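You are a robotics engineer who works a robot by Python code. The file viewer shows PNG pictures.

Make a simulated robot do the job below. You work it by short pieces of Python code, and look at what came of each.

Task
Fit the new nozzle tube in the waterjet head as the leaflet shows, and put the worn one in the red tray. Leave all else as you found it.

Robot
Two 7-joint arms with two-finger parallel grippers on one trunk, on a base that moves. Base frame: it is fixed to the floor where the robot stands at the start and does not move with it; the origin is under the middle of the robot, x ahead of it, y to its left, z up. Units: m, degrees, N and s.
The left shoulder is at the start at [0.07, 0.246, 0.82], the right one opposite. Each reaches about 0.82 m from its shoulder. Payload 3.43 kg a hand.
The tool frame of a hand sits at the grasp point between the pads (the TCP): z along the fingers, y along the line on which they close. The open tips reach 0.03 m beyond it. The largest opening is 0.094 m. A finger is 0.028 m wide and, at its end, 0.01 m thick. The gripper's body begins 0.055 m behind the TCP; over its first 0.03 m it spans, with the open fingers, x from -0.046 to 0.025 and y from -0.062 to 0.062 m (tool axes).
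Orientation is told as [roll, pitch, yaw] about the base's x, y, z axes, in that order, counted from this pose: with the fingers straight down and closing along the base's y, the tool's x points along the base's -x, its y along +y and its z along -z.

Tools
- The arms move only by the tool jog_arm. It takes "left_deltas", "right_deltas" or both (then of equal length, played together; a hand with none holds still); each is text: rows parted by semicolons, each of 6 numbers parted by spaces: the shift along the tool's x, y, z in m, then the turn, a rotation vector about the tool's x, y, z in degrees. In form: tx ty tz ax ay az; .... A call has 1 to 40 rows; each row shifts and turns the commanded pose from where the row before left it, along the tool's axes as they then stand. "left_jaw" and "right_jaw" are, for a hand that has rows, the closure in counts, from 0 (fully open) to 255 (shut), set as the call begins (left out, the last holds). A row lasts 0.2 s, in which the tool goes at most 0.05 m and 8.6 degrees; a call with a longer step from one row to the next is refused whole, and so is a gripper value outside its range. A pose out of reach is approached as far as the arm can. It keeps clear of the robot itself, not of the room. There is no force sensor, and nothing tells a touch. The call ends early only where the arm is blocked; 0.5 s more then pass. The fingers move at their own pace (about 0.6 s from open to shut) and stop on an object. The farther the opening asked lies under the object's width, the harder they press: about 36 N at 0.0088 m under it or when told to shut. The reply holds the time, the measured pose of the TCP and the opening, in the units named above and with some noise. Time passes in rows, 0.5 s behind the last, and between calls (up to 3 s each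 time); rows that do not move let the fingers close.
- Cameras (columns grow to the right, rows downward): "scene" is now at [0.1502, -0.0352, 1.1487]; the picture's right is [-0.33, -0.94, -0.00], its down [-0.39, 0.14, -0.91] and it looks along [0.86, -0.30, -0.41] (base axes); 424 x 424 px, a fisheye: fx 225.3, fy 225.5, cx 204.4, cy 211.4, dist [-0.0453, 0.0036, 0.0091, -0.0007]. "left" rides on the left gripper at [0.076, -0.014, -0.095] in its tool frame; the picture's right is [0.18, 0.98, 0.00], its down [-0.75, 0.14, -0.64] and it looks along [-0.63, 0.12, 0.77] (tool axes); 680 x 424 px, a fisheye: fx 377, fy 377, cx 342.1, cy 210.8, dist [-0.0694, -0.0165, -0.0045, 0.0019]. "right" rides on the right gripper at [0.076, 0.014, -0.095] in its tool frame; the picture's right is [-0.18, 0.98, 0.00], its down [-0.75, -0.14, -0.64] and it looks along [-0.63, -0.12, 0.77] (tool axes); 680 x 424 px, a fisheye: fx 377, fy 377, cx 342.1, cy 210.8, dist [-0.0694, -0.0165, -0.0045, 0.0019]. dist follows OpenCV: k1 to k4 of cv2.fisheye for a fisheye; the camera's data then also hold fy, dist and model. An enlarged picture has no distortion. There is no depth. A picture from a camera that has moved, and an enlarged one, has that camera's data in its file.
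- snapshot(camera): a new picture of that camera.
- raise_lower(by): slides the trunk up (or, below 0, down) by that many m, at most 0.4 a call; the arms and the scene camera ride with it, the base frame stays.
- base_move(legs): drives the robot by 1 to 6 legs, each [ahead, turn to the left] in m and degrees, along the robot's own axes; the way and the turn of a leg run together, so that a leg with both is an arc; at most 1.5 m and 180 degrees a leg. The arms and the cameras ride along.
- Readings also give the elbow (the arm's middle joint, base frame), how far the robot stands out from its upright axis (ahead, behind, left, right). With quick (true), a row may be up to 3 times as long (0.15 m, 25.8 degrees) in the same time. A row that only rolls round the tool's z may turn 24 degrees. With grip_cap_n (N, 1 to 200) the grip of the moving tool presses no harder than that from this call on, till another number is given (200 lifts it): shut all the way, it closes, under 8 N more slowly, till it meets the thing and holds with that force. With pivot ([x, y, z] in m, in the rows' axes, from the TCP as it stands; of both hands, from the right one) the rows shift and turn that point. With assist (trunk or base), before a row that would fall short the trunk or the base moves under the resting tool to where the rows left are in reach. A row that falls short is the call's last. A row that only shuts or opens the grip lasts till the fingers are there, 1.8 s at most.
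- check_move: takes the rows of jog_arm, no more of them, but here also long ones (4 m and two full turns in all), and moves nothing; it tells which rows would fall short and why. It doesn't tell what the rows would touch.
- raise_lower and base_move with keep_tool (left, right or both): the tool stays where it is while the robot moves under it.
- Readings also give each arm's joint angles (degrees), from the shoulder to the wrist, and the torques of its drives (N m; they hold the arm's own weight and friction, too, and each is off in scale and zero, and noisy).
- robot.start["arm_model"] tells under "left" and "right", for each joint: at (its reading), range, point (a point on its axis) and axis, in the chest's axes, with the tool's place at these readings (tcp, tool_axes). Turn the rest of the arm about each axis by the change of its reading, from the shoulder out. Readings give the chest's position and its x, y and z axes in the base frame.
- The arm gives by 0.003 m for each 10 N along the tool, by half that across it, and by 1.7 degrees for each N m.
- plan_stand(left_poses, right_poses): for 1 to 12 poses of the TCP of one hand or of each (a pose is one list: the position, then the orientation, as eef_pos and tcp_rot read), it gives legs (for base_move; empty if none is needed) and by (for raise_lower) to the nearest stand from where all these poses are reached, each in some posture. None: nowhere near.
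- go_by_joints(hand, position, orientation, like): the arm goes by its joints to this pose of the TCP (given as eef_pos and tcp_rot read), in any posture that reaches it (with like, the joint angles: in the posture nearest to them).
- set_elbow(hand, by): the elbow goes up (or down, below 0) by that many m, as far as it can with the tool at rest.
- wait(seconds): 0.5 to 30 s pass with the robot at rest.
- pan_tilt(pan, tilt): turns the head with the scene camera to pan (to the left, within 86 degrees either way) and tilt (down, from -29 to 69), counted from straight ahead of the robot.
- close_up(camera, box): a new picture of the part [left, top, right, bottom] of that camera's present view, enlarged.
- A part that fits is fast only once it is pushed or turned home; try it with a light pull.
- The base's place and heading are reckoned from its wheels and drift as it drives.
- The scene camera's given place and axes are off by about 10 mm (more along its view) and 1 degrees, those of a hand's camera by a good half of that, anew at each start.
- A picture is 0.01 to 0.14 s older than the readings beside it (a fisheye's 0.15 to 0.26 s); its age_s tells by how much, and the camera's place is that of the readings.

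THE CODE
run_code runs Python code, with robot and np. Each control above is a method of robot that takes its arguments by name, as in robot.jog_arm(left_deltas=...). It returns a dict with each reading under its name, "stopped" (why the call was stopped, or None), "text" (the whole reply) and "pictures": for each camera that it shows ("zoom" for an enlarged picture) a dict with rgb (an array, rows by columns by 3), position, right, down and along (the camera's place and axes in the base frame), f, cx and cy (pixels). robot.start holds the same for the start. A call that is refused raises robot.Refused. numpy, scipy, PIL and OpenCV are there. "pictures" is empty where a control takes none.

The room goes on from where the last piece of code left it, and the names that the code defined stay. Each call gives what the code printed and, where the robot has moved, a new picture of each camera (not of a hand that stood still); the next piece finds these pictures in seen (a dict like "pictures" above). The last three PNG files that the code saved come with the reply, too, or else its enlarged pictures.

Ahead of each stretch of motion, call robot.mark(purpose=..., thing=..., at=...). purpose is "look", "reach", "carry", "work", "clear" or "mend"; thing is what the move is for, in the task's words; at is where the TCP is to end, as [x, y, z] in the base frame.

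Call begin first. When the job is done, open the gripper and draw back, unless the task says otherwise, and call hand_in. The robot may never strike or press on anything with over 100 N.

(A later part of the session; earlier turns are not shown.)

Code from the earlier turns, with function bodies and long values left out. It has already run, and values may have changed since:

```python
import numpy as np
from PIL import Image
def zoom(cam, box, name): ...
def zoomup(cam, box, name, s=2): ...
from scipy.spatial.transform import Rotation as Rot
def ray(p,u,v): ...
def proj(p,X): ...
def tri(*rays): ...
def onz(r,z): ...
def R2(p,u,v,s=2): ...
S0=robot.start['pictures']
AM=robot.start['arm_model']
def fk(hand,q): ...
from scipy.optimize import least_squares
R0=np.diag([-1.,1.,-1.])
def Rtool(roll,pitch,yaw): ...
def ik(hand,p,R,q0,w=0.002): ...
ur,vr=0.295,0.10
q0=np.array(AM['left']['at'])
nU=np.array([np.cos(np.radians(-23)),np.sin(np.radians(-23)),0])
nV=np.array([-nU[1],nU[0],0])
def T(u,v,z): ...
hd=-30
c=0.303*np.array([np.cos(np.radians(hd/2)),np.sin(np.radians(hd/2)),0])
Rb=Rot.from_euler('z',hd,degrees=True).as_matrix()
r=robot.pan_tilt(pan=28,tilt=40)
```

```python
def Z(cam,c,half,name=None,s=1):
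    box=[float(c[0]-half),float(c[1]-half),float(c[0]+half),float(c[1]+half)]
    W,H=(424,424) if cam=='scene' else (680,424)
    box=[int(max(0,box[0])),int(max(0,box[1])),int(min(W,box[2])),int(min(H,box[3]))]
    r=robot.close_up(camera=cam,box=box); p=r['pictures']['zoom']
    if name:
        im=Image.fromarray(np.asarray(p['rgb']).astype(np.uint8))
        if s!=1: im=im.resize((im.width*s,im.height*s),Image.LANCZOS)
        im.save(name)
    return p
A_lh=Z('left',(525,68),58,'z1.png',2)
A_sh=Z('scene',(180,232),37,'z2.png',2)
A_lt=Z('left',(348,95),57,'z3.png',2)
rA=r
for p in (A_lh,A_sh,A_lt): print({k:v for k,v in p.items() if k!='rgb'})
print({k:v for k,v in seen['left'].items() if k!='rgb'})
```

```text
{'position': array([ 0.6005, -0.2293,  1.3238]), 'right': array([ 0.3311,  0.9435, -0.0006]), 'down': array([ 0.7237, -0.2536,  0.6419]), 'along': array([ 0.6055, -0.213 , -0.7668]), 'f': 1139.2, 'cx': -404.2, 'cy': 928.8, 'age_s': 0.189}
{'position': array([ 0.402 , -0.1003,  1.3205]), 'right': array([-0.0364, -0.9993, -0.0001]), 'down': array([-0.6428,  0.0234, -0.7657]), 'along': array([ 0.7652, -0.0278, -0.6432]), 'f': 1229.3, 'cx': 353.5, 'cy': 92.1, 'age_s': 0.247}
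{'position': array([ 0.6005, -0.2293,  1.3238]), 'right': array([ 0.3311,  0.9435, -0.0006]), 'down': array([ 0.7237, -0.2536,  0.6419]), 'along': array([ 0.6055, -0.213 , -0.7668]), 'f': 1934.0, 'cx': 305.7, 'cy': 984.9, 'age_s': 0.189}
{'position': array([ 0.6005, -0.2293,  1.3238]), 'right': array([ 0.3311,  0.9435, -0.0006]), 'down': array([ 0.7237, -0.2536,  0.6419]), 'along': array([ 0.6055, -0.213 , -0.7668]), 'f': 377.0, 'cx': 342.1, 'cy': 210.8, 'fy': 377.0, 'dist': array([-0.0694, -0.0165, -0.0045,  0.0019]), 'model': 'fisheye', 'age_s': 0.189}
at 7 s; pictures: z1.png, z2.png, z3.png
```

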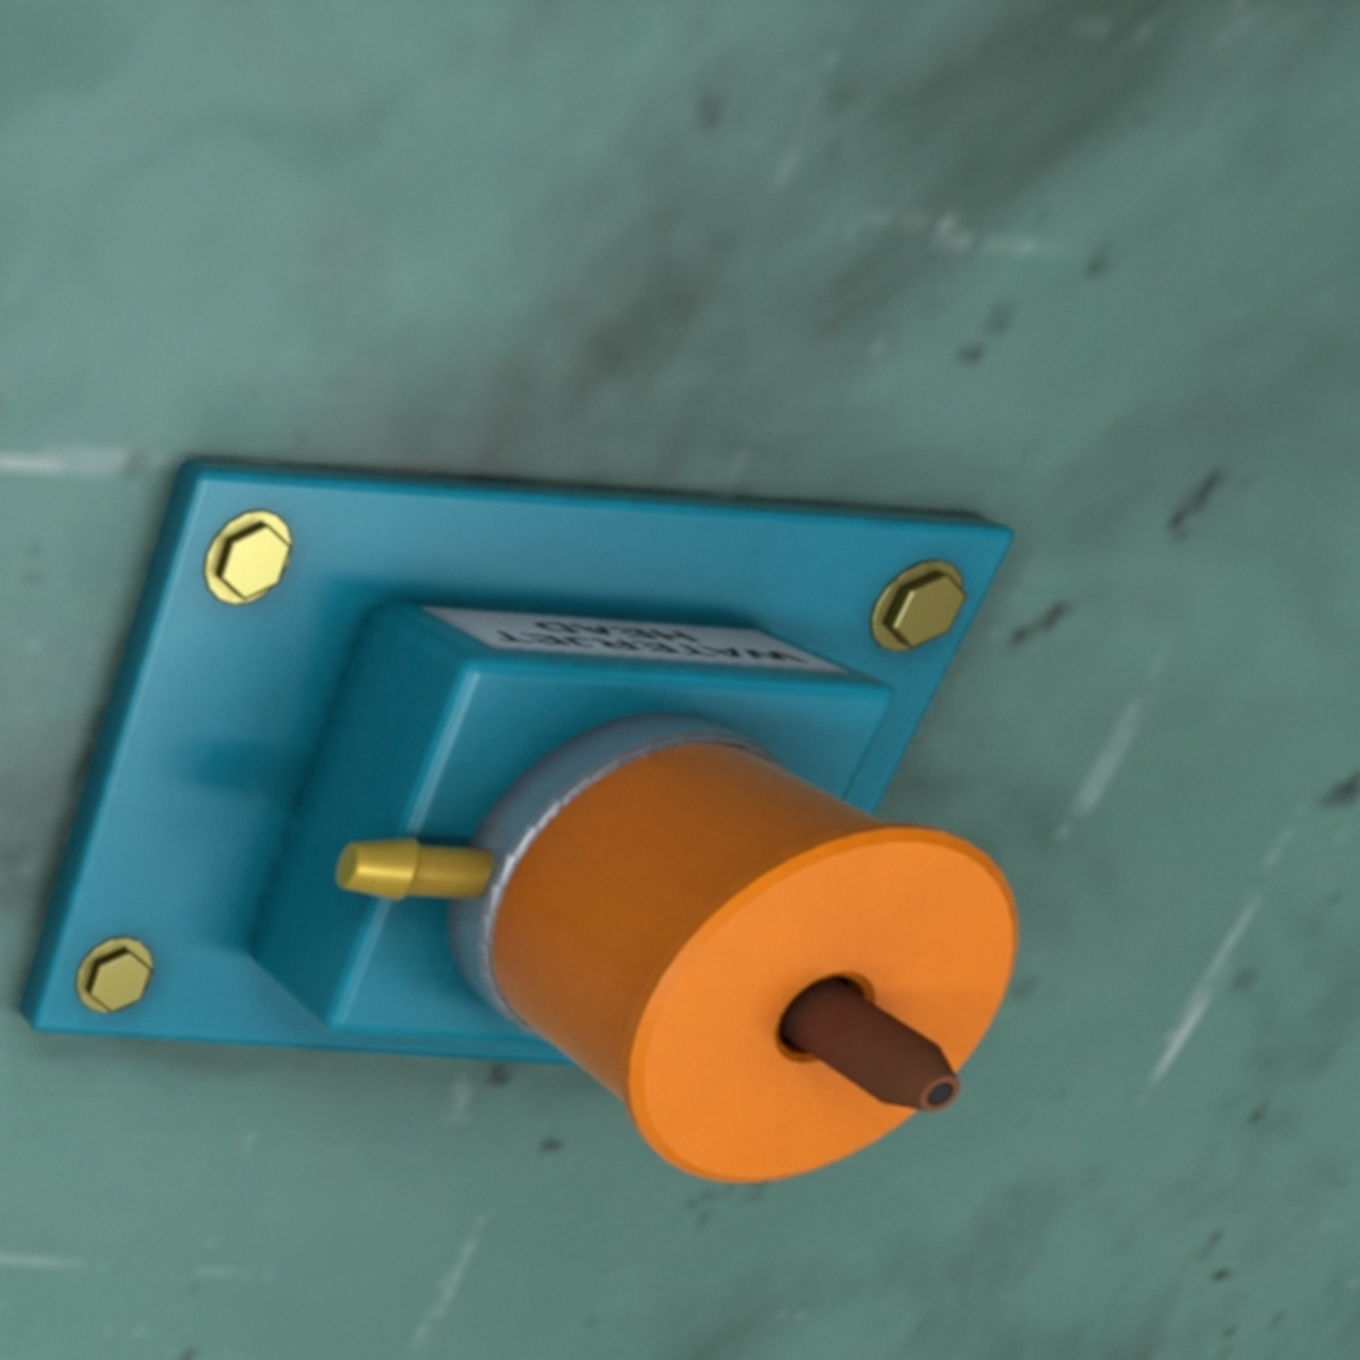

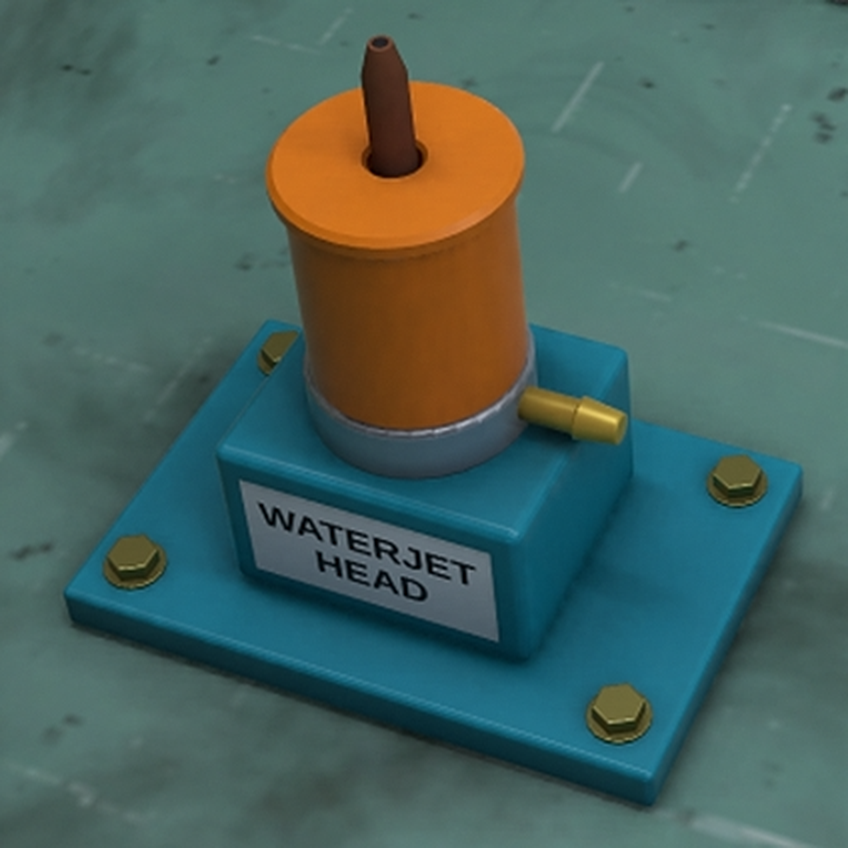

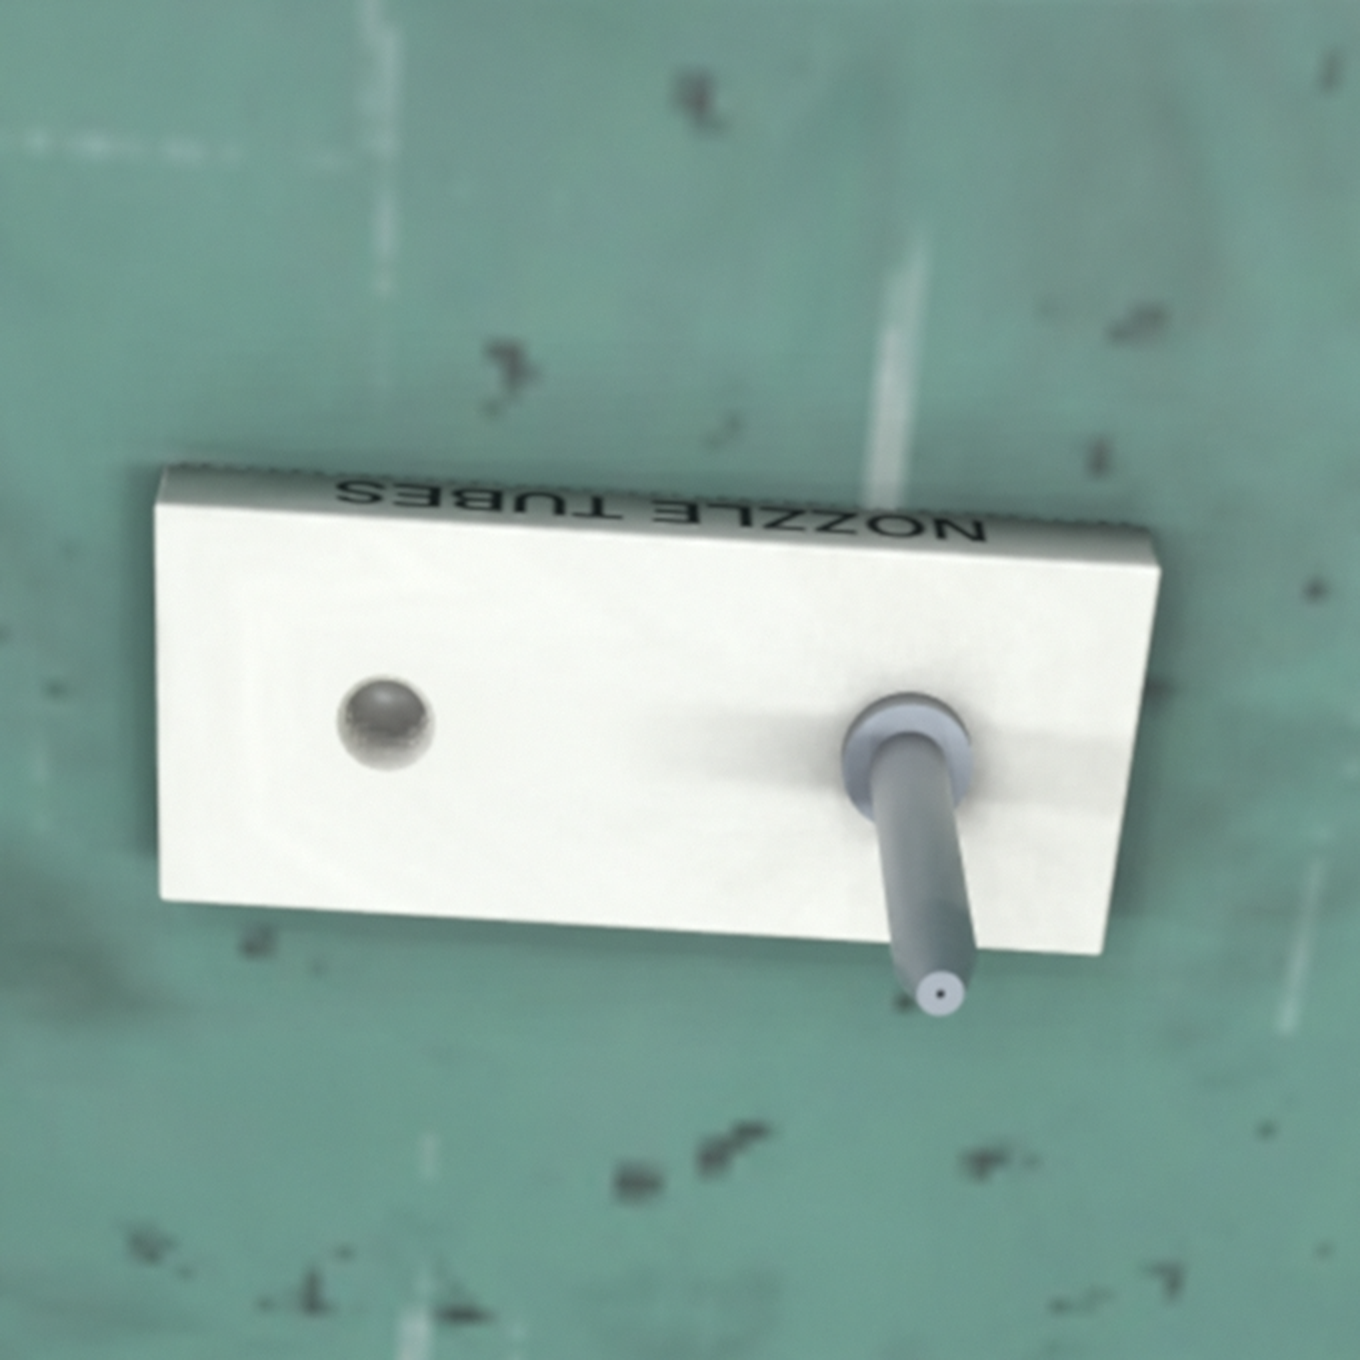

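```python
pairs={'tip':((938,1092),(380,43)),'gtop':((826,1016),(395,159)),'bFR':((254,561),(620,703)),'bFL':((927,608),(134,552)),'bBR':((119,977),(739,471)),'barb':((349,868),(622,429))}
for k,(a,b) in pairs.items(): print(k,tri(R2(A_lh,*a),R2(A_sh,*b)))
A_st=Z('scene',(273,240),36,'z1.png',2)
A_ltray=Z('left',(632,188),48,'z2.png',1)
A_stray=Z('scene',(114,181),36,'z3.png',2)
s=robot.snapshot(camera='left'); print(s.keys()); print(s['text'])
P=[]
for i in range(10):
    s=robot.snapshot(camera='left'); P.append(np.r_[s['pictures']['left']['position'],s['pictures']['left']['along']])
print(np.array(P))
```

```text
tip (array([ 0.7827, -0.0526,  1.0359]), [0.0022, 0.0022])
gtop (array([ 0.7825, -0.0527,  1.008 ]), [0.0014, 0.0014])
bFR (array([ 0.7284, -0.093 ,  0.9052]), [0.001, 0.001])
bFL (array([0.7741, 0.0138, 0.9034]), [0.001, 0.001])
bBR (array([ 0.7864, -0.121 ,  0.913 ]), [0.0006, 0.0006])
barb (array([ 0.7643, -0.0952,  0.95  ]), [0.0004, 0.0004])
dict_keys(['stopped', 'text', 'taken', 'pictures'])
taken
[[ 0.6005 -0.2293  1.3238  0.6055 -0.213  -0.7668]
 [ 0.6005 -0.2293  1.3238  0.6055 -0.213  -0.7668]
 [ 0.6005 -0.2293  1.3238  0.6055 -0.213  -0.7668]
 [ 0.6005 -0.2293  1.3238  0.6055 -0.213  -0.7668]
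 [ 0.6005 -0.2293  1.3238  0.6055 -0.213  -0.7668]
 [ 0.6005 -0.2293  1.3238  0.6055 -0.213  -0.7668]
 [ 0.6005 -0.2293  1.3238  0.6055 -0.213  -0.7668]
 [ 0.6005 -0.2293  1.3238  0.6055 -0.213  -0.7668]
 [ 0.6005 -0.2293  1.3238  0.6055 -0.213  -0.7668]
 [ 0.6005 -0.2293  1.3238  0.6055 -0.213  -0.7668]]
at 7 s; pictures: z1.png, z2.png, z3.png
```

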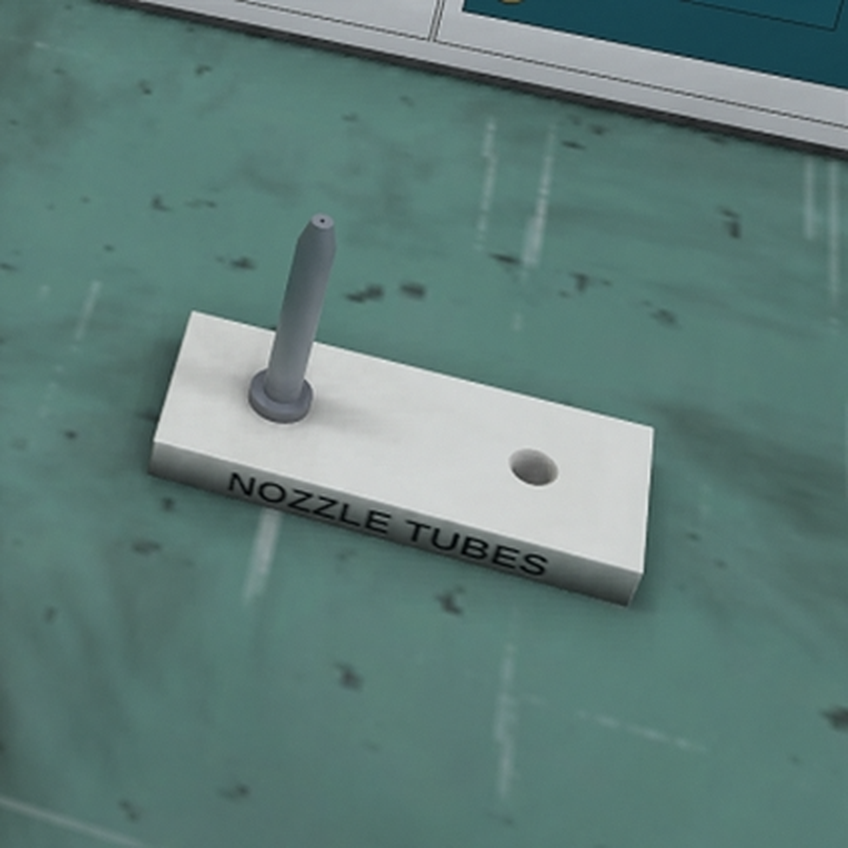

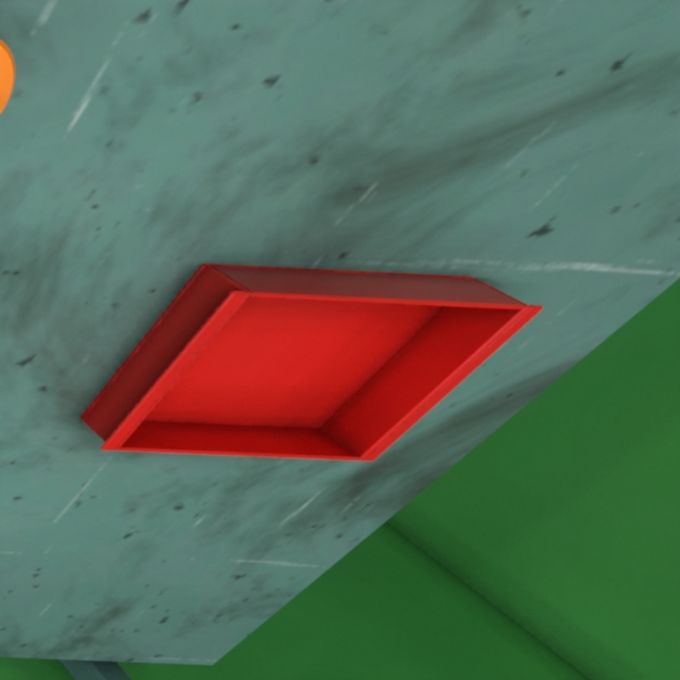

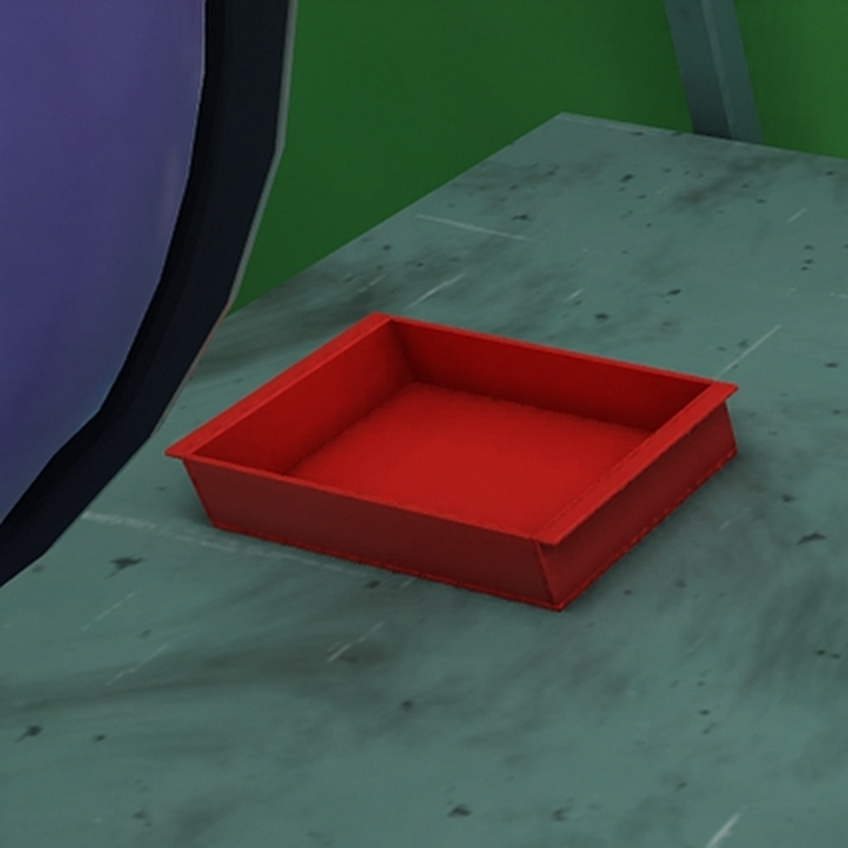

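```python
pairs={'ntip':((940,994),(322,220)),'hole':((385,723),(534,467)),'hFR':((155,505),(643,573)),'hFL':((1160,568),(155,440)),'hBL':((1102,953),(192,312)),'hBR':((162,899),(654,428))}
for k,(a,b) in pairs.items(): print(k,tri(R2(A_lt,*a),R2(A_st,*b)))
pairs={'FR':((233,291),(553,544)),'FL':((543,307),(165,454)),'BL':((374,461),(374,313)),'BR':((101,449),(739,386)),'FRb':((203,265),(560,610))}
for k,(a,b) in pairs.items(): print(k,tri(ray(A_ltray,*a),R2(A_stray,*b)))
def camR(p): return np.array([p['right'],p['down'],p['along']]).T
for rd,p in [(robot.start,S0['left']),(rA,A_lh)]:
    R=Rtool(*rd['left_tcp_rot']); print(R.T@(np.array(p['position'])-rd['left_eef_pos'])); print(R.T@camR(p))
print(robot.start['left_eef_pos'],rA['left_eef_pos'],rA['left_joint angles'])
for rd in (robot.start,rA):
    P,RR,_=fk('left',rd['left_joint angles']); C=np.array(rd['chest axes']).T
    print(C@P+rd['chest position'])
```

```text
ntip (array([ 0.7673, -0.2575,  0.9761]), [0.003, 0.003])
hole (array([ 0.7452, -0.3114,  0.9161]), [0.005, 0.005])
hFR (array([ 0.7161, -0.3268,  0.913 ]), [0.0056, 0.0056])
hFL (array([ 0.7589, -0.2266,  0.9128]), [0.0031, 0.0031])
hBL (array([ 0.7973, -0.2433,  0.9169]), [0.003, 0.003])
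hBR (array([ 0.7546, -0.3423,  0.9182]), [0.0056, 0.0056])
FR (array([0.9883, 0.1497, 0.9239]), [0.004, 0.004])
FL (array([1.0565, 0.3096, 0.9211]), [0.0041, 0.0041])
BL (array([1.1494, 0.2617, 0.9277]), [0.0048, 0.0048])
BR (array([1.0789, 0.1019, 0.9321]), [0.0044, 0.0044])
FRb (array([0.9912, 0.1558, 0.8947]), [0.0033, 0.0033])
[ 0.0757 -0.0157 -0.0948]
[[ 0.1878 -0.7524 -0.6313]
 [ 0.9822  0.1464  0.1177]
 [ 0.0038 -0.6422  0.7665]]
[ 0.0768 -0.0136 -0.0943]
[[ 0.1833 -0.7538 -0.6311]
 [ 0.983   0.1409  0.1172]
 [ 0.0006 -0.6419  0.7668]]
[0.4479, 0.0475, 1.0306] [0.6738, -0.2558, 1.2295] [162.6, -7.0, 29.7, 52.7, 50.8, -139.6, 83.1]
[0.4483 0.0455 1.029 ]
[ 0.6736 -0.2549  1.23  ]
at 7 s; pictures: none, as the robot has not moved
```

```python
from scipy.spatial.transform import Slerp
OFF=np.array([0.076,-0.014,-0.095])
Mc=np.array([[0.1833,-0.7538,-0.6311],[0.983,0.1409,0.1172],[0.0006,-0.6419,0.7668]])
# nominal mount: right vector has no z part
u_,s_,vt_=np.linalg.svd(Mc); Mc=u_@vt_
def tcp_from_cam(p):
    u_,s_,vt_=np.linalg.svd(camR(p)); R=(u_@vt_)@Mc.T
    return np.array(p['position'])-R@OFF, R
def rpy(R): return Rot.from_matrix(R@R0.T).as_euler('xyz',degrees=True)
print(tcp_from_cam(S0['left'])[0],rpy(tcp_from_cam(S0['left'])[1]))
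print(tcp_from_cam(A_lh)[0],rpy(tcp_from_cam(A_lh)[1]))
CMD={'p':tcp_from_cam(A_lh)[0],'R':Rtool(0,0,-30.0)}
LOG=[]
def rows_for(poses,p=None,R=None):
    p=CMD['p'].copy() if p is None else p; R=CMD['R'].copy() if R is None else R; out=[]
    for P,RR in poses:
        d=np.round(R.T@(P-p),6); a=np.round(np.degrees(Rot.from_matrix(R.T@RR).as_rotvec()),4)
        out.append(np.r_[d,a]); p=p+R@d; R=R@Rot.from_rotvec(np.radians(a)).as_matrix()
    return out,p,R
def txt(rows): return '; '.join(' '.join('%.6f'%x for x in r) for r in rows)
def plan(wps,v=0.035,w=7.5,blend=0.03,ease=True):
    """wps: list of (p,R). rounded corners, eased speed; v m/row, w deg/row"""
    Ps=[CMD['p']]+[np.array(a,float) for a,_ in wps]; Rs=[CMD['R']]+[b for _,b in wps]
    seg=[max(np.linalg.norm(Ps[i+1]-Ps[i])/v,np.degrees(Rot.from_matrix(Rs[i].T@Rs[i+1]).magnitude())/w,1e-6) for i in range(len(wps))]
    t=np.r_[0,np.cumsum(seg)]; sl=Slerp(t,Rot.from_matrix(np.array(Rs))); Pa=np.array(Ps)
    lin=lambda s: np.array([np.interp(s,t,Pa[:,k]) for k in range(3)])
    def pos(s):
        for i in range(1,len(t)-1):
            h=min(blend/v,seg[i-1]/2,seg[i]/2)
            if h>0 and abs(s-t[i])<h:
                a=(s-t[i]+h)/(2*h); return (1-a)**2*lin(t[i]-h)+2*a*(1-a)*Pa[i]+a*a*lin(t[i]+h)
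        return lin(s)
    L=t[-1]
    if ease and L>1.5:
        n=int(np.ceil(L+1.2)); wt=np.ones(n); wt[0]=0.5; wt[-1]=0.35
        if n>4: wt[-2]=0.75
        while wt.sum()<L: wt=np.insert(wt,1,1.)
    else: wt=np.ones(max(1,int(np.ceil(L-1e-9))))
    ss=np.minimum(np.cumsum(wt)/wt.sum()*L,L)
    return [(pos(s),sl(s).as_matrix()) for s in ss]
def report(r):
    print('t',r['time'],'stopped',r['stopped'],'cmd',CMD['p'],rpy(CMD['R']).round(1),'read',r['left_eef_pos'],r['left_tcp_rot'],'open',r['left_opening'])
    if 'left' in r.get('pictures',{}):
        P,RR=tcp_from_cam(r['pictures']['left']); print('   cam-tcp',P,rpy(RR).round(2),'err mm',((P-CMD['p'])*1000).round(1))
    print('   q',r['left_joint angles'],'tau',r['left_joint torques'],'chest',r['chest position'])
def run(poses,jaw=None,cap=None,**kw):
    rows,p,R=rows_for(poses)
    a=dict(left_deltas=txt(rows),**kw)
    if jaw is not None: a['left_jaw']=int(jaw)
    if cap is not None: a['grip_cap_n']=cap
    r=robot.jog_arm(**a); CMD['p'],CMD['R']=p,R; LOG.append((p.copy(),R.copy(),r)); report(r); return r
def check(poses):
    rows,_,_=rows_for(poses); c=robot.check_move(left_deltas=txt(rows)); print(len(rows),'rows:',c['text']); return c
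Ry=lambda y: Rtool(0,0,y)
ps=plan([([0.783,-0.052,1.11],Ry(-30))])
check(ps)
robot.mark(purpose="reach",thing="guard",at=[0.783,-0.052,0.995])
rB=run(ps); print(rB['text']); print(rB['pictures'].keys())
```

```text
[0.4483 0.0459 1.0305] [-0.0799 -0.0587  0.1642]
[ 0.6734 -0.255   1.2288] [ -0.0005   0.0002 -29.8999]
9 rows: every row is in reach
t 9.0 stopped None cmd [ 0.783 -0.052  1.11 ] [  0.   0. -30.] read [0.784, -0.053, 1.1113] [0.0, 0.0, -29.9] open 0.0939
   q [169.9, 37.1, 29.7, 94.6, 1.5, -116.0, 65.0] tau [10.31, -5.09, 4.17, -6.61, 0.22, -0.01, 0.02] chest [0.2619, -0.0714, 1.0196]
time: 9.0
left_eef_pos: [0.784, -0.053, 1.1113]
left_tcp_rot: [0.0, 0.0, -29.9]
left_opening: 0.0939
left_joint angles: [169.9, 37.1, 29.7, 94.6, 1.5, -116.0, 65.0]
left_joint torques: [10.31, -5.09, 4.17, -6.61, 0.22, -0.01, 0.02]
left_elbow: [0.5845, 0.2109, 1.25]
right_eef_pos: [0.4248, -0.6357, 1.225]
right_tcp_rot: [0.1, 0.1, -30.1]
right_opening: 0.0939
right_joint angles: [169.5, -1.9, -32.6, 67.1, 56.1, -132.5, 18.7]
right_joint torques: [6.58, -4.6, -0.45, -4.86, 0.05, 0.05, 0.03]
right_elbow: [0.2642, -0.3606, 1.3003]
left joints allow a turn about the tool's z of: [290.0, -100.0]
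trunk travel left (down, up): [-0.599, 0.241]
robot x, y, heading: [0.2612, -0.0735, -30.1]
stands out: [0.5, 0.272, 0.488, 0.469]
chest position: [0.2619, -0.0714, 1.0196]
chest axes: [[0.866, -0.5, -0.0001], [0.5, 0.866, 0.0001], [0.0, -0.0002, 1.0]]
head pan, tilt: [27.9, 40.0]
dict_keys([])
at 9 s; pictures: scene, left
```

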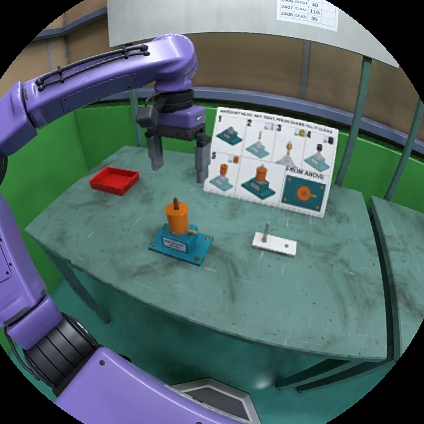

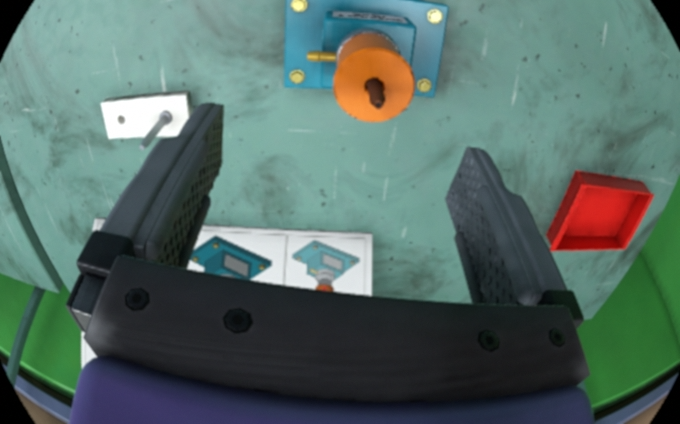

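```python
B=seen['left']; print(tcp_from_cam(B)[0],rpy(tcp_from_cam(B)[1]))
R=Rtool(*rB['left_tcp_rot']); print(R.T@(np.array(B['position'])-rB['left_eef_pos'])); print(R.T@camR(B))
B_lh=Z('left',(366,85),85,'z1.png',2)
B_lt=Z('left',(148,118),55,'z2.png',1)
B_ltray=Z('left',(600,210),58,'z3.png',1)
B_f1=Z('left',(200,150),56); B_f2=Z('left',(475,185),56)
B_s=Z('scene',(180,160),36)
```

```text
[ 0.7838 -0.0524  1.1117] [ -0.051    0.0496 -29.9032]
[ 0.0764 -0.0135 -0.0955]
[[ 0.1833 -0.7543 -0.6305]
 [ 0.9831  0.1414  0.1165]
 [ 0.0013 -0.6411  0.7675]]
at 9 s; pictures: z1.png, z2.png, z3.png
```

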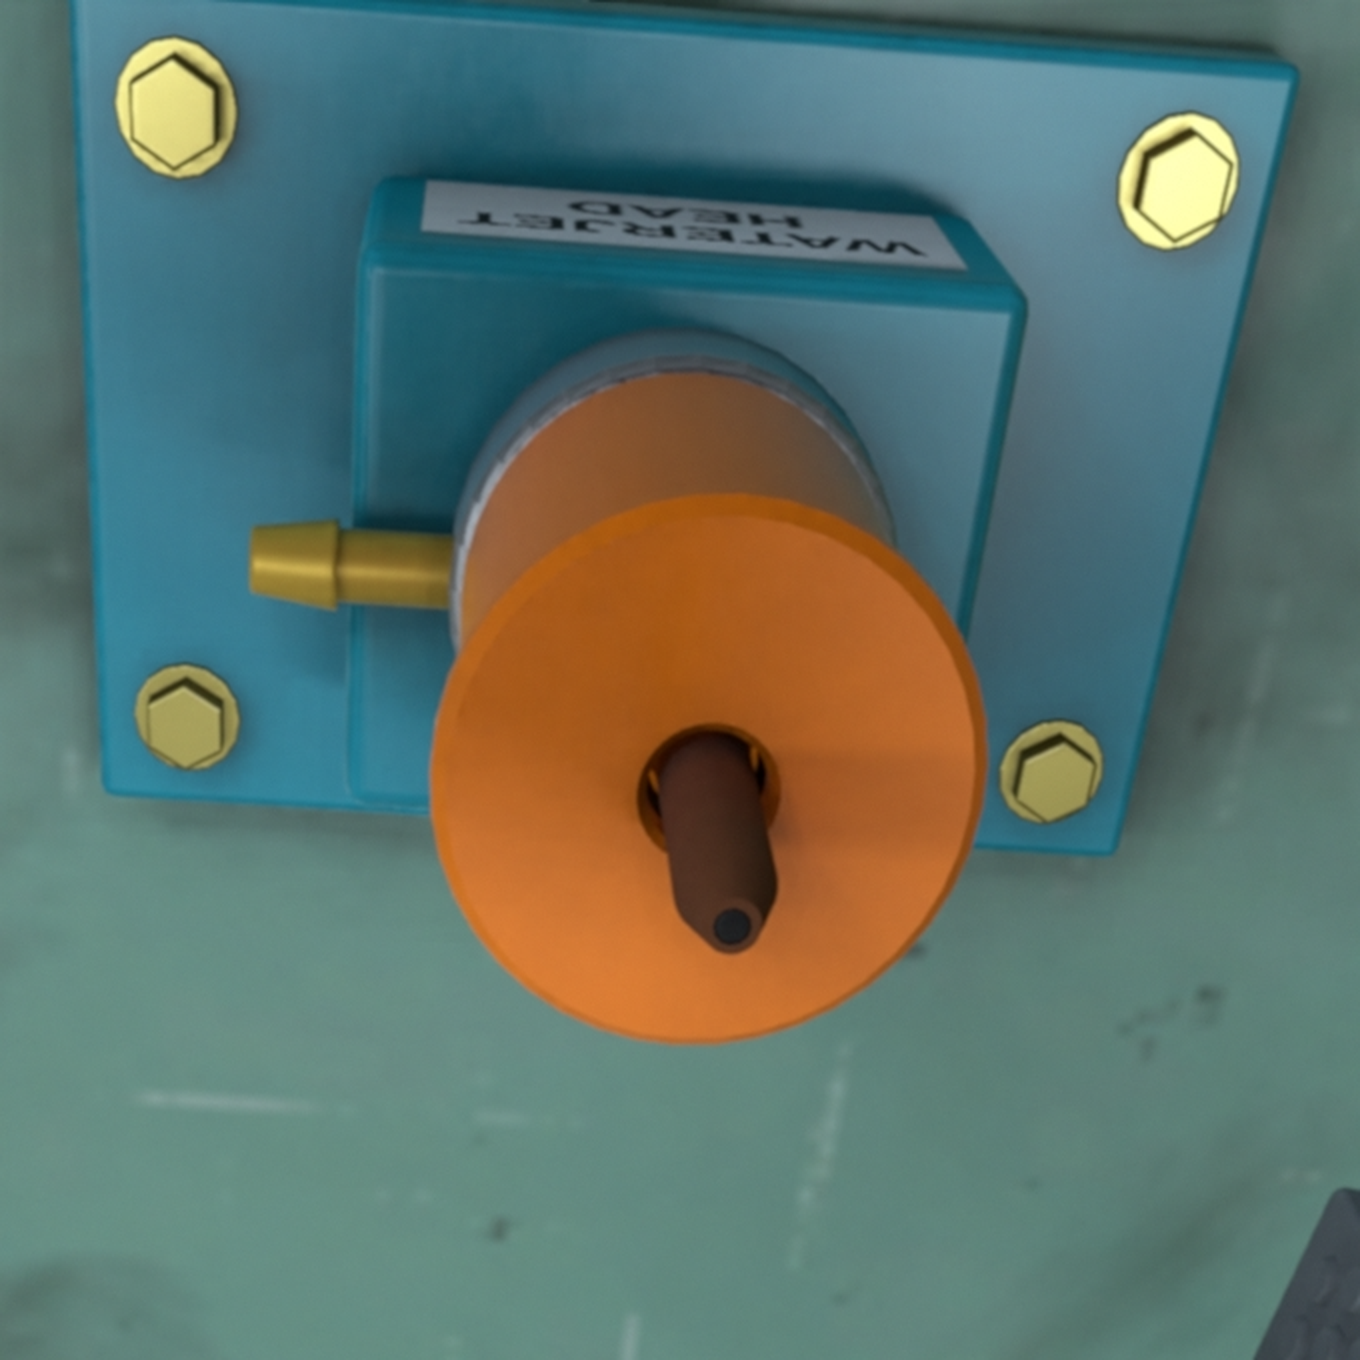

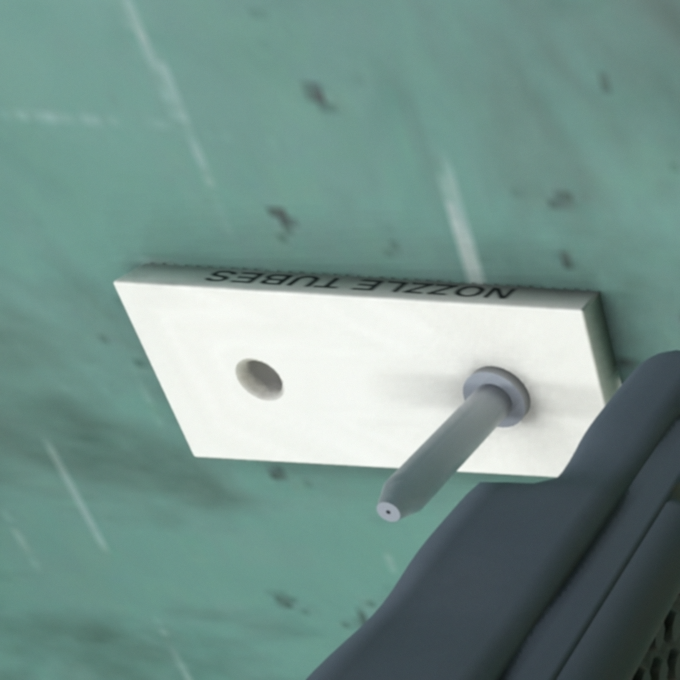

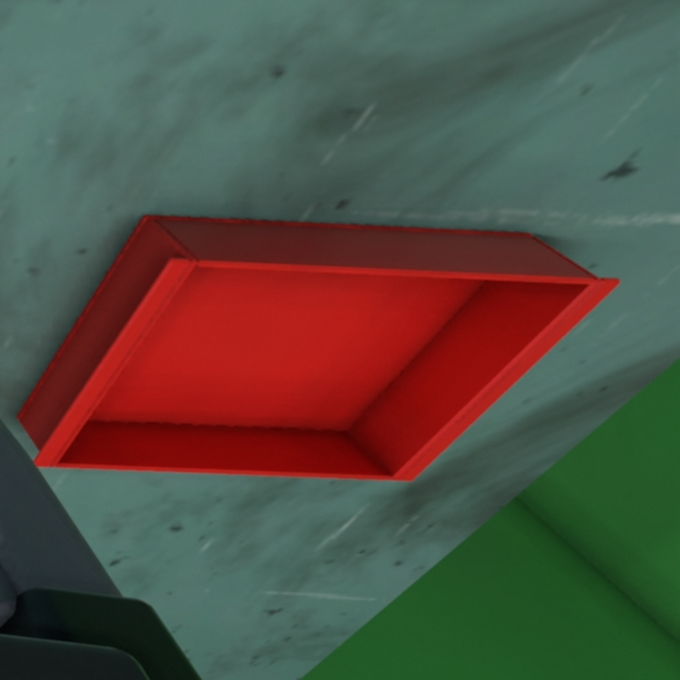

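```python
def save(p,name,s=1,gain=1.0,crop=None):
    a=np.clip(np.asarray(p['rgb']).astype(float)*gain,0,255).astype(np.uint8)
    im=Image.fromarray(a)
    if crop: im=im.crop(crop)
    if s!=1: im=im.resize((im.width*s,im.height*s),Image.LANCZOS)
    im.save(name)
save(B_f1,'z1.png',1,1.5);save(B_f2,'z2.png',1,1.5);save(B_s,'z3.png',2,1.3)
```

```text
at 9 s; pictures: z1.png, z2.png, z3.png
```

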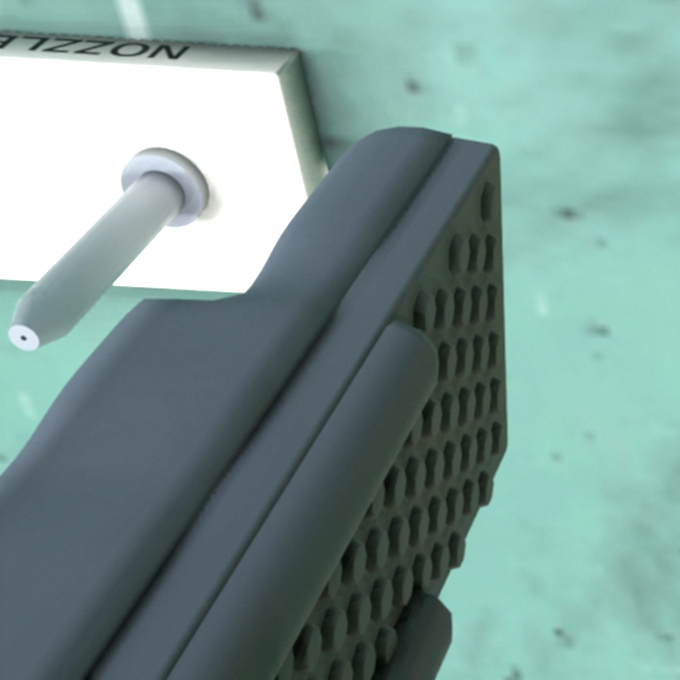

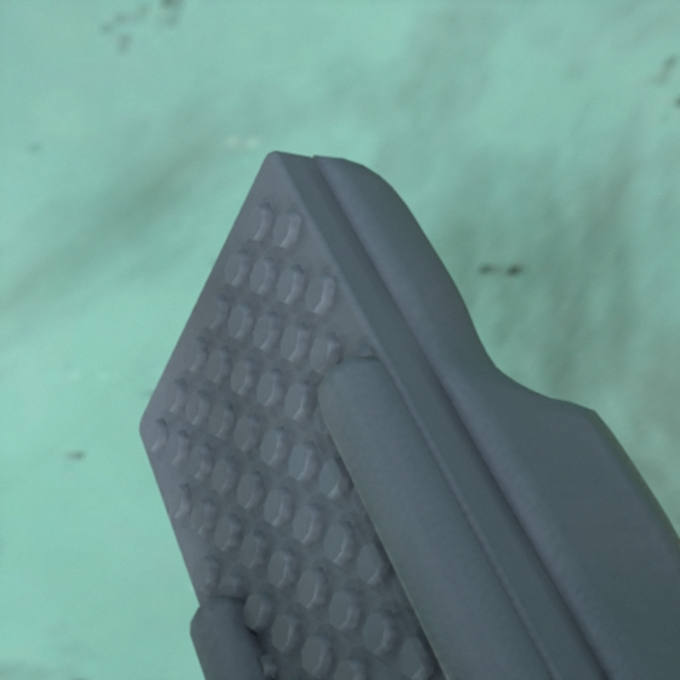

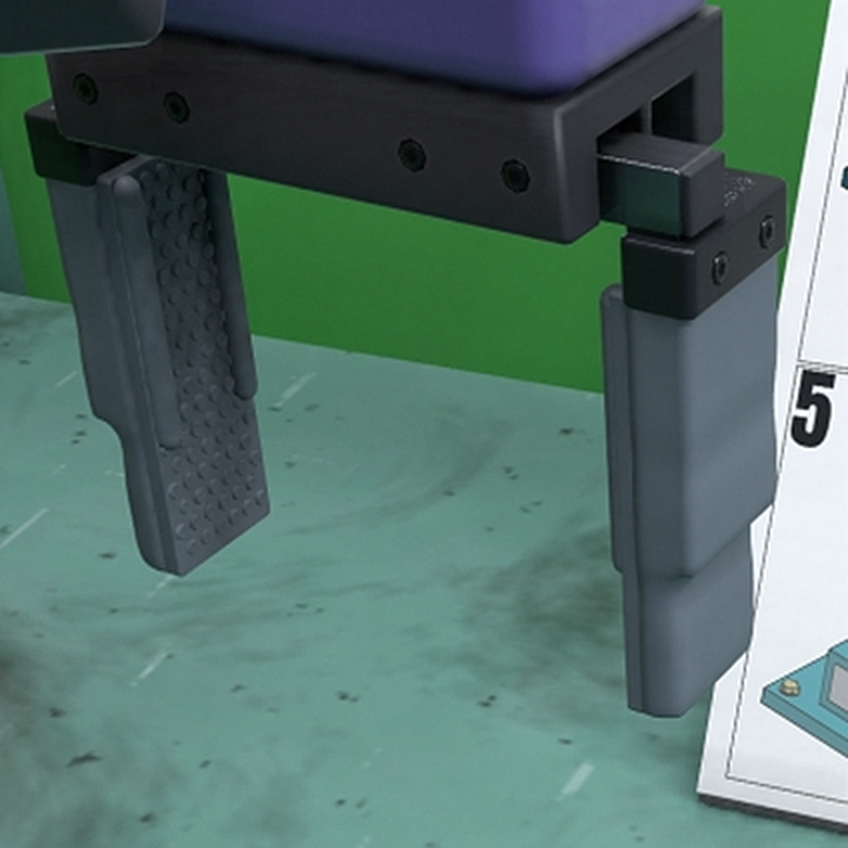

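```python
def px2(u,v,s=2): return ((u+0.5)/s-0.5,(v+0.5)/s-0.5)
VIEWS={}  # name -> (camtype, picture for pose)
OBS=[]
def add(view,cam,p,d,s=1,sig=1.5):
    VIEWS.setdefault(view,(cam,p))
    for k,uv in d.items():
        o,w=ray(p,*px2(*uv,s)); OBS.append((view,k,camR(p).T@w,max(sig/p['f'],0.0004)))
add('A','left',A_lh,{'tip':(938,1092),'gtop':(826,1016),'bFR':(254,561),'bFL':(927,608),'bBR':(119,977)},2)
add('A','left',A_lt,{'ntip':(940,994),'hole':(385,723),'hFR':(155,505),'hFL':(1160,568),'hBL':(1102,953),'hBR':(162,899)},2)
add('A','left',A_ltray,{'tFR':(233,291),'tFL':(543,307),'tBL':(374,461),'tBR':(101,449),'tFRb':(203,265)})
add('S','scene',A_sh,{'tip':(380,43),'gtop':(395,159),'bFR':(620,703),'bFL':(134,552),'bBR':(739,471)},2,1)
add('S','scene',A_st,{'ntip':(322,220),'hole':(534,467),'hFR':(643,573),'hFL':(155,440),'hBL':(192,312),'hBR':(654,428)},2,1)
add('S','scene',A_stray,{'tFR':(553,544),'tFL':(165,454),'tBL':(374,313),'tBR':(739,386),'tFRb':(560,610)},2,1)
add('B','left',B_lh,{'tip':(732,927),'gtop':(709,793),'bFR':(173,112),'bFL':(1188,188),'bBR':(186,725),'bBL':(1056,780)},2)
add('B','left',B_lt,{'ntip':(388,512),'hole':(259,379),'hFR':(114,282),'hFL':(582,307),'hBR':(194,456)})
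add('B','left',B_ltray,{'tFR':(171,258),'tFL':(620,281),'tBL':(412,480),'tBR':(34,465),'tFRb':(144,215)})
add('B','left',B_f1,{'F+-':(498,146),'F--':(507,449)},1,3)
add('B','left',B_f2,{'F++':(272,150),'F-+':(138,428)},1,3)
add('SB','scene',B_s,{'F++':(180,576),'F-+':(270,513),'F+-':(627,710)},2,1.5)
FV={'B':'B','SB':'B'}
def ba(verbose=True):
    names=sorted({k for _,k,_,_ in OBS if not k.startswith('F')}); vs=list(VIEWS)
    x0=[np.zeros(12),np.zeros(3),np.zeros(6*len(vs))]
    for k in names:
        rs=[(np.array(VIEWS[v][1]['position']),camR(VIEWS[v][1])@d) for v,kk,d,_ in OBS if kk==k]
        x0.append(tri(*rs)[0] if len(rs)>1 else onz(rs[0],0.89))
    x0=np.concatenate(x0); n0=15+6*len(vs)
    def unpack(x):
        pts={k:x[n0+3*i:n0+3*i+3] for i,k in enumerate(names)}; cams={}; tools={}
        for i,v in enumerate(vs):
            cam,p=VIEWS[v]; e=x[15+6*i:21+6*i]; dR=Rot.from_rotvec(e[3:]).as_matrix()
            if cam=='left':
                P,R=tcp_from_cam(p); P=P+e[:3]; R=dR@R; tools[v]=(P,R)
                cams[v]=(P+R@(OFF+x[:3]),R@Mc@Rot.from_rotvec(x[3:6]).as_matrix())
            else:
                C=camR(p); cams[v]=(np.array(p['position'])+e[:3]+C@x[6:9],dR@C@Rot.from_rotvec(x[9:12]).as_matrix())
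        return pts,cams,tools
    def res(x,det=False):
        pts,cams,tools=unpack(x); out=[]; dd=[]
        for v,k,d,s in OBS:
            if k.startswith('F'):
                P,R=tools[FV[v]]; sx=1 if k[1]=='+' else -1; sy=1 if k[2]=='+' else -1
                X=P+R@np.array([sx*(0.014+x[12]),sy*(0.0473+x[13]),0.03+x[14]])
            else: X=pts[k]
            o,C=cams[v]; w=C.T@(X-o); L=np.linalg.norm(w); e=(w/L-d); out.append(e/s); dd.append((v,k,round(np.linalg.norm(e)*L*1000,2)))
        if det: return dd
        out+= [x[:3]/0.005,x[3:6]/0.012,x[6:9]/0.012,x[9:12]/0.02,x[12:15]/np.array([0.001,0.0006,0.0006])]
        for i,v in enumerate(vs):
            e=x[15+6*i:21+6*i]; f=1 if VIEWS[v][0]=='left' else 0.4
            out+= [e[:3]/0.0006/f,e[3:]/0.001/f]
        for grp in (['bFR','bFL','bBR','bBL'],['hFR','hFL','hBL','hBR','hole'],['tFR','tFL','tBL','tBR']):
            z=np.array([pts[k][2] for k in grp]); out.append((z-z.mean())/0.0002)
        out.append((pts['tip'][:2]-pts['gtop'][:2])/0.0004)
        return np.concatenate(out)
    s=least_squares(res,x0,x_scale=0.001); x=s.x
    cov=np.linalg.inv(s.jac.T@s.jac); sd=np.sqrt(np.diag(cov))
    pts,cams,tools=unpack(x)
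    if verbose:
        print('cost',s.cost,'hand mm',x[:3]*1000,'sd',sd[:3]*1000,'deg',np.degrees(x[3:6]),'sd',np.degrees(sd[3:6]));print('scene',x[6:9]*1000,np.degrees(x[9:12]),'fing',x[12:15]*1000)
        for i,v in enumerate(vs): print(v,(x[15+6*i:18+6*i]*1000).round(2),np.degrees(x[18+6*i:21+6*i]).round(2))
        for i,k in enumerate(names): print(k,pts[k],(sd[n0+3*i:n0+3*i+3]*1000).round(1))
        print([d for d in res(x,True) if d[2]>0.35])
    return x,pts,cams,tools
X,PT,CAMS,TOOLS=ba()
```

```text
cost 12.620090232301887 hand mm [-1.0415 -1.1357  0.4016] sd [0.8948 0.5741 1.1506] deg [-0.3595  0.3162 -0.1207] sd [0.3215 0.1848 0.1299]
scene [-3.5907  9.4664 11.6918] [-0.4237 -1.0967  0.0862] fing [-0.2468  0.5631 -0.0421]
A [0.25 0.08 0.25] [ 0.02 -0.01 -0.03]
S [ 0.05 -0.2   0.03] [-0.01 -0.   -0.01]
B [-0.26 -0.08 -0.22] [-0.01  0.    0.02]
SB [-0.04  0.2  -0.03] [0.01 0.   0.01]
bBL [0.8603 0.0066 0.8668] [1.7 1.2 1.7]
bBR [ 0.8124 -0.1079  0.8669] [1.7 1.1 1.7]
bFL [0.7922 0.0351 0.8668] [1.5 1.3 1.7]
bFR [ 0.7443 -0.0795  0.8668] [1.5 1.  1.7]
gtop [ 0.8021 -0.0365  0.9768] [1.  0.8 1.5]
hBL [ 0.8294 -0.2424  0.8643] [2.  1.1 1.8]
hBR [ 0.7835 -0.3526  0.8643] [2.  1.3 1.8]
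hFL [ 0.7837 -0.2235  0.8643] [1.8 1.  1.8]
hFR [ 0.738  -0.3337  0.8643] [1.9 1.2 1.8]
hole [ 0.7715 -0.3178  0.8644] [1.9 1.2 1.8]
ntip [ 0.7958 -0.2587  0.9298] [1.5 1.  1.7]
tBL [1.2108 0.3159 0.8832] [5.4 4.2 3.7]
tBR [1.1398 0.1424 0.8832] [4.7 2.6 3.7]
tFL [1.0992 0.3598 0.8832] [4.3 4.4 3.7]
tFR [1.0281 0.1871 0.8832] [3.6 2.8 3.7]
tFRb [1.0313 0.1942 0.8511] [4.2 3.1 4.2]
tip [ 0.8022 -0.0366  1.0071] [1.  0.8 1.4]
[('A', 'tip', np.float64(0.39)), ('A', 'bFL', np.float64(0.63)), ('A', 'bBR', np.float64(0.79)), ('A', 'tBR', np.float64(0.42)), ('A', 'tFRb', np.float64(0.65)), ('S', 'tip', np.float64(0.54)), ('S', 'gtop', np.float64(0.39)), ('S', 'bBR', np.float64(0.39)), ('S', 'tFR', np.float64(0.51)), ('S', 'tFL', np.float64(0.64)), ('S', 'tBR', np.float64(0.36)), ('B', 'hFL', np.float64(0.53)), ('B', 'tFL', np.float64(0.54)), ('SB', 'F++', np.float64(0.52)), ('SB', 'F-+', np.float64(0.48)), ('SB', 'F+-', np.float64(0.36))]
at 9 s; pictures: none, as the robot has not moved
```

```python
from PIL import ImageDraw
def cal(p,cam='left',tool=None,view=None):
    q=dict(p)
    if view is not None: o,C=CAMS[view]
    elif cam=='left':
        P,R=tcp_from_cam(p) if tool is None else tool
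        o,C=P+R@(OFF+X[:3]),R@Mc@Rot.from_rotvec(X[3:6]).as_matrix()
    else:
        C0=camR(p); o,C=np.array(p['position'])+C0@X[6:9],C0@Rot.from_rotvec(X[9:12]).as_matrix()
    q['position'],q['right'],q['down'],q['along']=o,C[:,0],C[:,1],C[:,2]; return q
def overlay(q,circles,name,s=2,pts=(),gain=1.0):
    im=Image.fromarray(np.clip(np.asarray(q['rgb'])*float(gain),0,255).astype(np.uint8)); im=im.resize((im.width*s,im.height*s),Image.LANCZOS); d=ImageDraw.Draw(im)
    for c,rad in circles:
        for a in np.linspace(0,2*np.pi,60,endpoint=False):
            u,v=(proj(q,np.array(c)+[rad*np.cos(a),rad*np.sin(a),0])+0.5)*s-0.5; d.ellipse([u-1,v-1,u+1,v+1],fill=(0,255,0))
    for P in pts:
        u,v=(proj(q,P)+0.5)*s-0.5; d.line([u-7,v,u+7,v],fill=(255,0,255)); d.line([u,v-7,u,v+7],fill=(255,0,255))
    im.save(name)
H=PT['gtop'][:2].copy()
def at(z,xy=None): return np.r_[H if xy is None else xy,z]
def rad_axis(r,xy):
    o,d=r; n=np.cross(d,[0,0,1]); n/=np.linalg.norm(n); t=((np.r_[xy,0]-o)[:2]@d[:2])/(d[:2]@d[:2]); return abs((np.r_[xy,0]-o)@n), (o+t*d)[2]
def z_front(r,xy,rad):
    o,d=r; a=d[:2]@d[:2]; f=o[:2]-xy; b=2*f@d[:2]; c=f@f-rad**2; t=(-b-np.sqrt(b*b-4*a*c))/(2*a); return (o+t*d)[2]
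qS=cal(A_sh,view='S'); qB=cal(B_lh,view='B')
for uv in [(266,180),(525,160),(297,290),(524,280),(366,110),(411,100)]: print(uv,rad_axis(R2(qS,*uv),H))
for uv in [(430,775),(987,760),(667,850),(772,850)]: print(uv,rad_axis(R2(qB,*uv),H))
print('guard bottom',z_front(R2(qS,415,428),H,0.0255),'ring bottom',z_front(R2(qS,420,477),H,0.027),'flange low',z_front(R2(qS,400,262),H,0.028))
overlay(qS,[(at(0.976),0.028),(at(0.919),0.0255),(at(0.9768),0.007)],'z1.png')
```

```text
(266, 180) (np.float64(0.027296461784119867), np.float64(0.9766628683073708))
(525, 160) (np.float64(0.026731612331502248), np.float64(0.9734901065004584))
(297, 290) (np.float64(0.024726085895222565), np.float64(0.9447669035562943))
(524, 280) (np.float64(0.024404964943529152), np.float64(0.9391846028418176))
(366, 110) (np.float64(0.004963384076444927), np.float64(0.9904772886895076))
(411, 100) (np.float64(0.004403986353059545), np.float64(0.9916775082949096))
(430, 775) (np.float64(0.027203063306000357), np.float64(0.976963409035669))
(987, 760) (np.float64(0.024488237108030796), np.float64(1.0008098196453574))
(667, 850) (np.float64(0.004954492063749843), np.float64(0.9887645373915468))
(772, 850) (np.float64(0.004463255834359107), np.float64(0.9941010834412132))
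guard bottom 0.9220614231160058 ring bottom 0.9082051129758725 flange low 0.9726174877176271
at 9 s; pictures: z1.png
```

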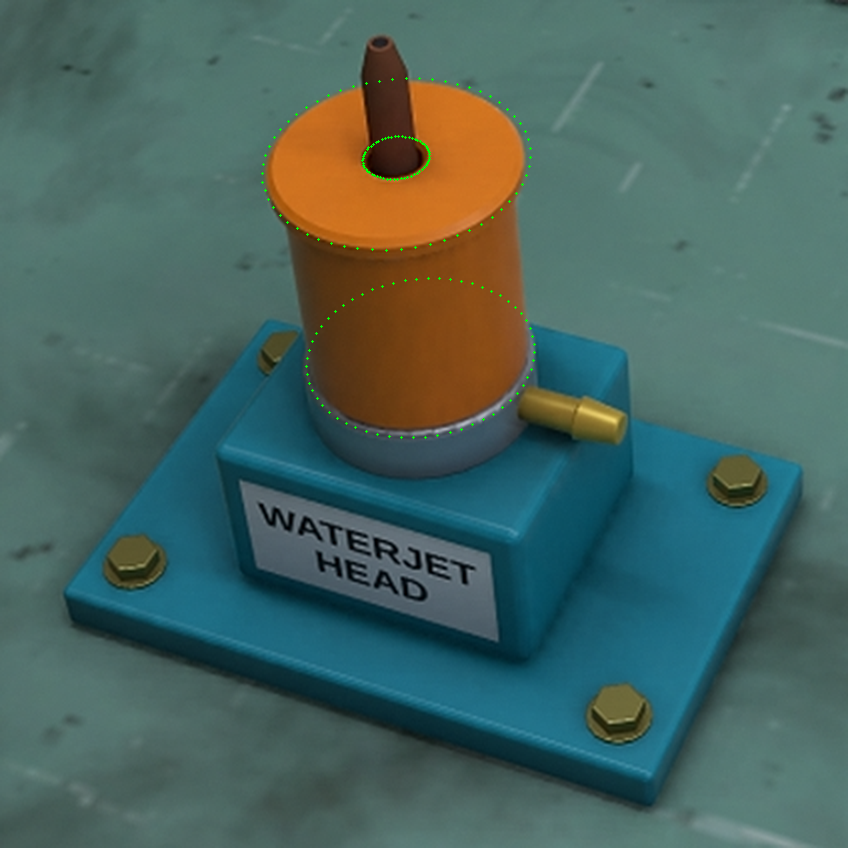

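```python
robot.mark(purpose="reach",thing="guard",at=list(at(0.980)))
rC=run(plan([(at(1.04),Ry(-30)),(at(0.980),Ry(-30))],v=0.03),jaw=50)
C_lh=Z('left',(335,225),110,'z1.png',2)
C_s=Z('scene',(180,215),40,'z2.png',2)
print(tcp_from_cam(C_lh)[0],rpy(tcp_from_cam(C_lh)[1]))
```

```text
t 10.6 stopped None cmd [ 0.8021 -0.0365  0.98  ] [  0.   0. -30.] read [0.8037, -0.036, 0.9802] [0.0, 0.0, -29.9] open 0.0759
   q [152.7, 57.8, 41.0, 108.5, -25.4, -108.7, 71.8] tau [10.93, -5.47, 6.6, -3.72, 0.07, 0.17, 0.07] chest [0.2624, -0.0712, 1.0181]
[ 0.8035 -0.0364  0.9816] [  0.0339   0.1133 -29.9572]
at 11 s; pictures: scene, left, z1.png, z2.png
```

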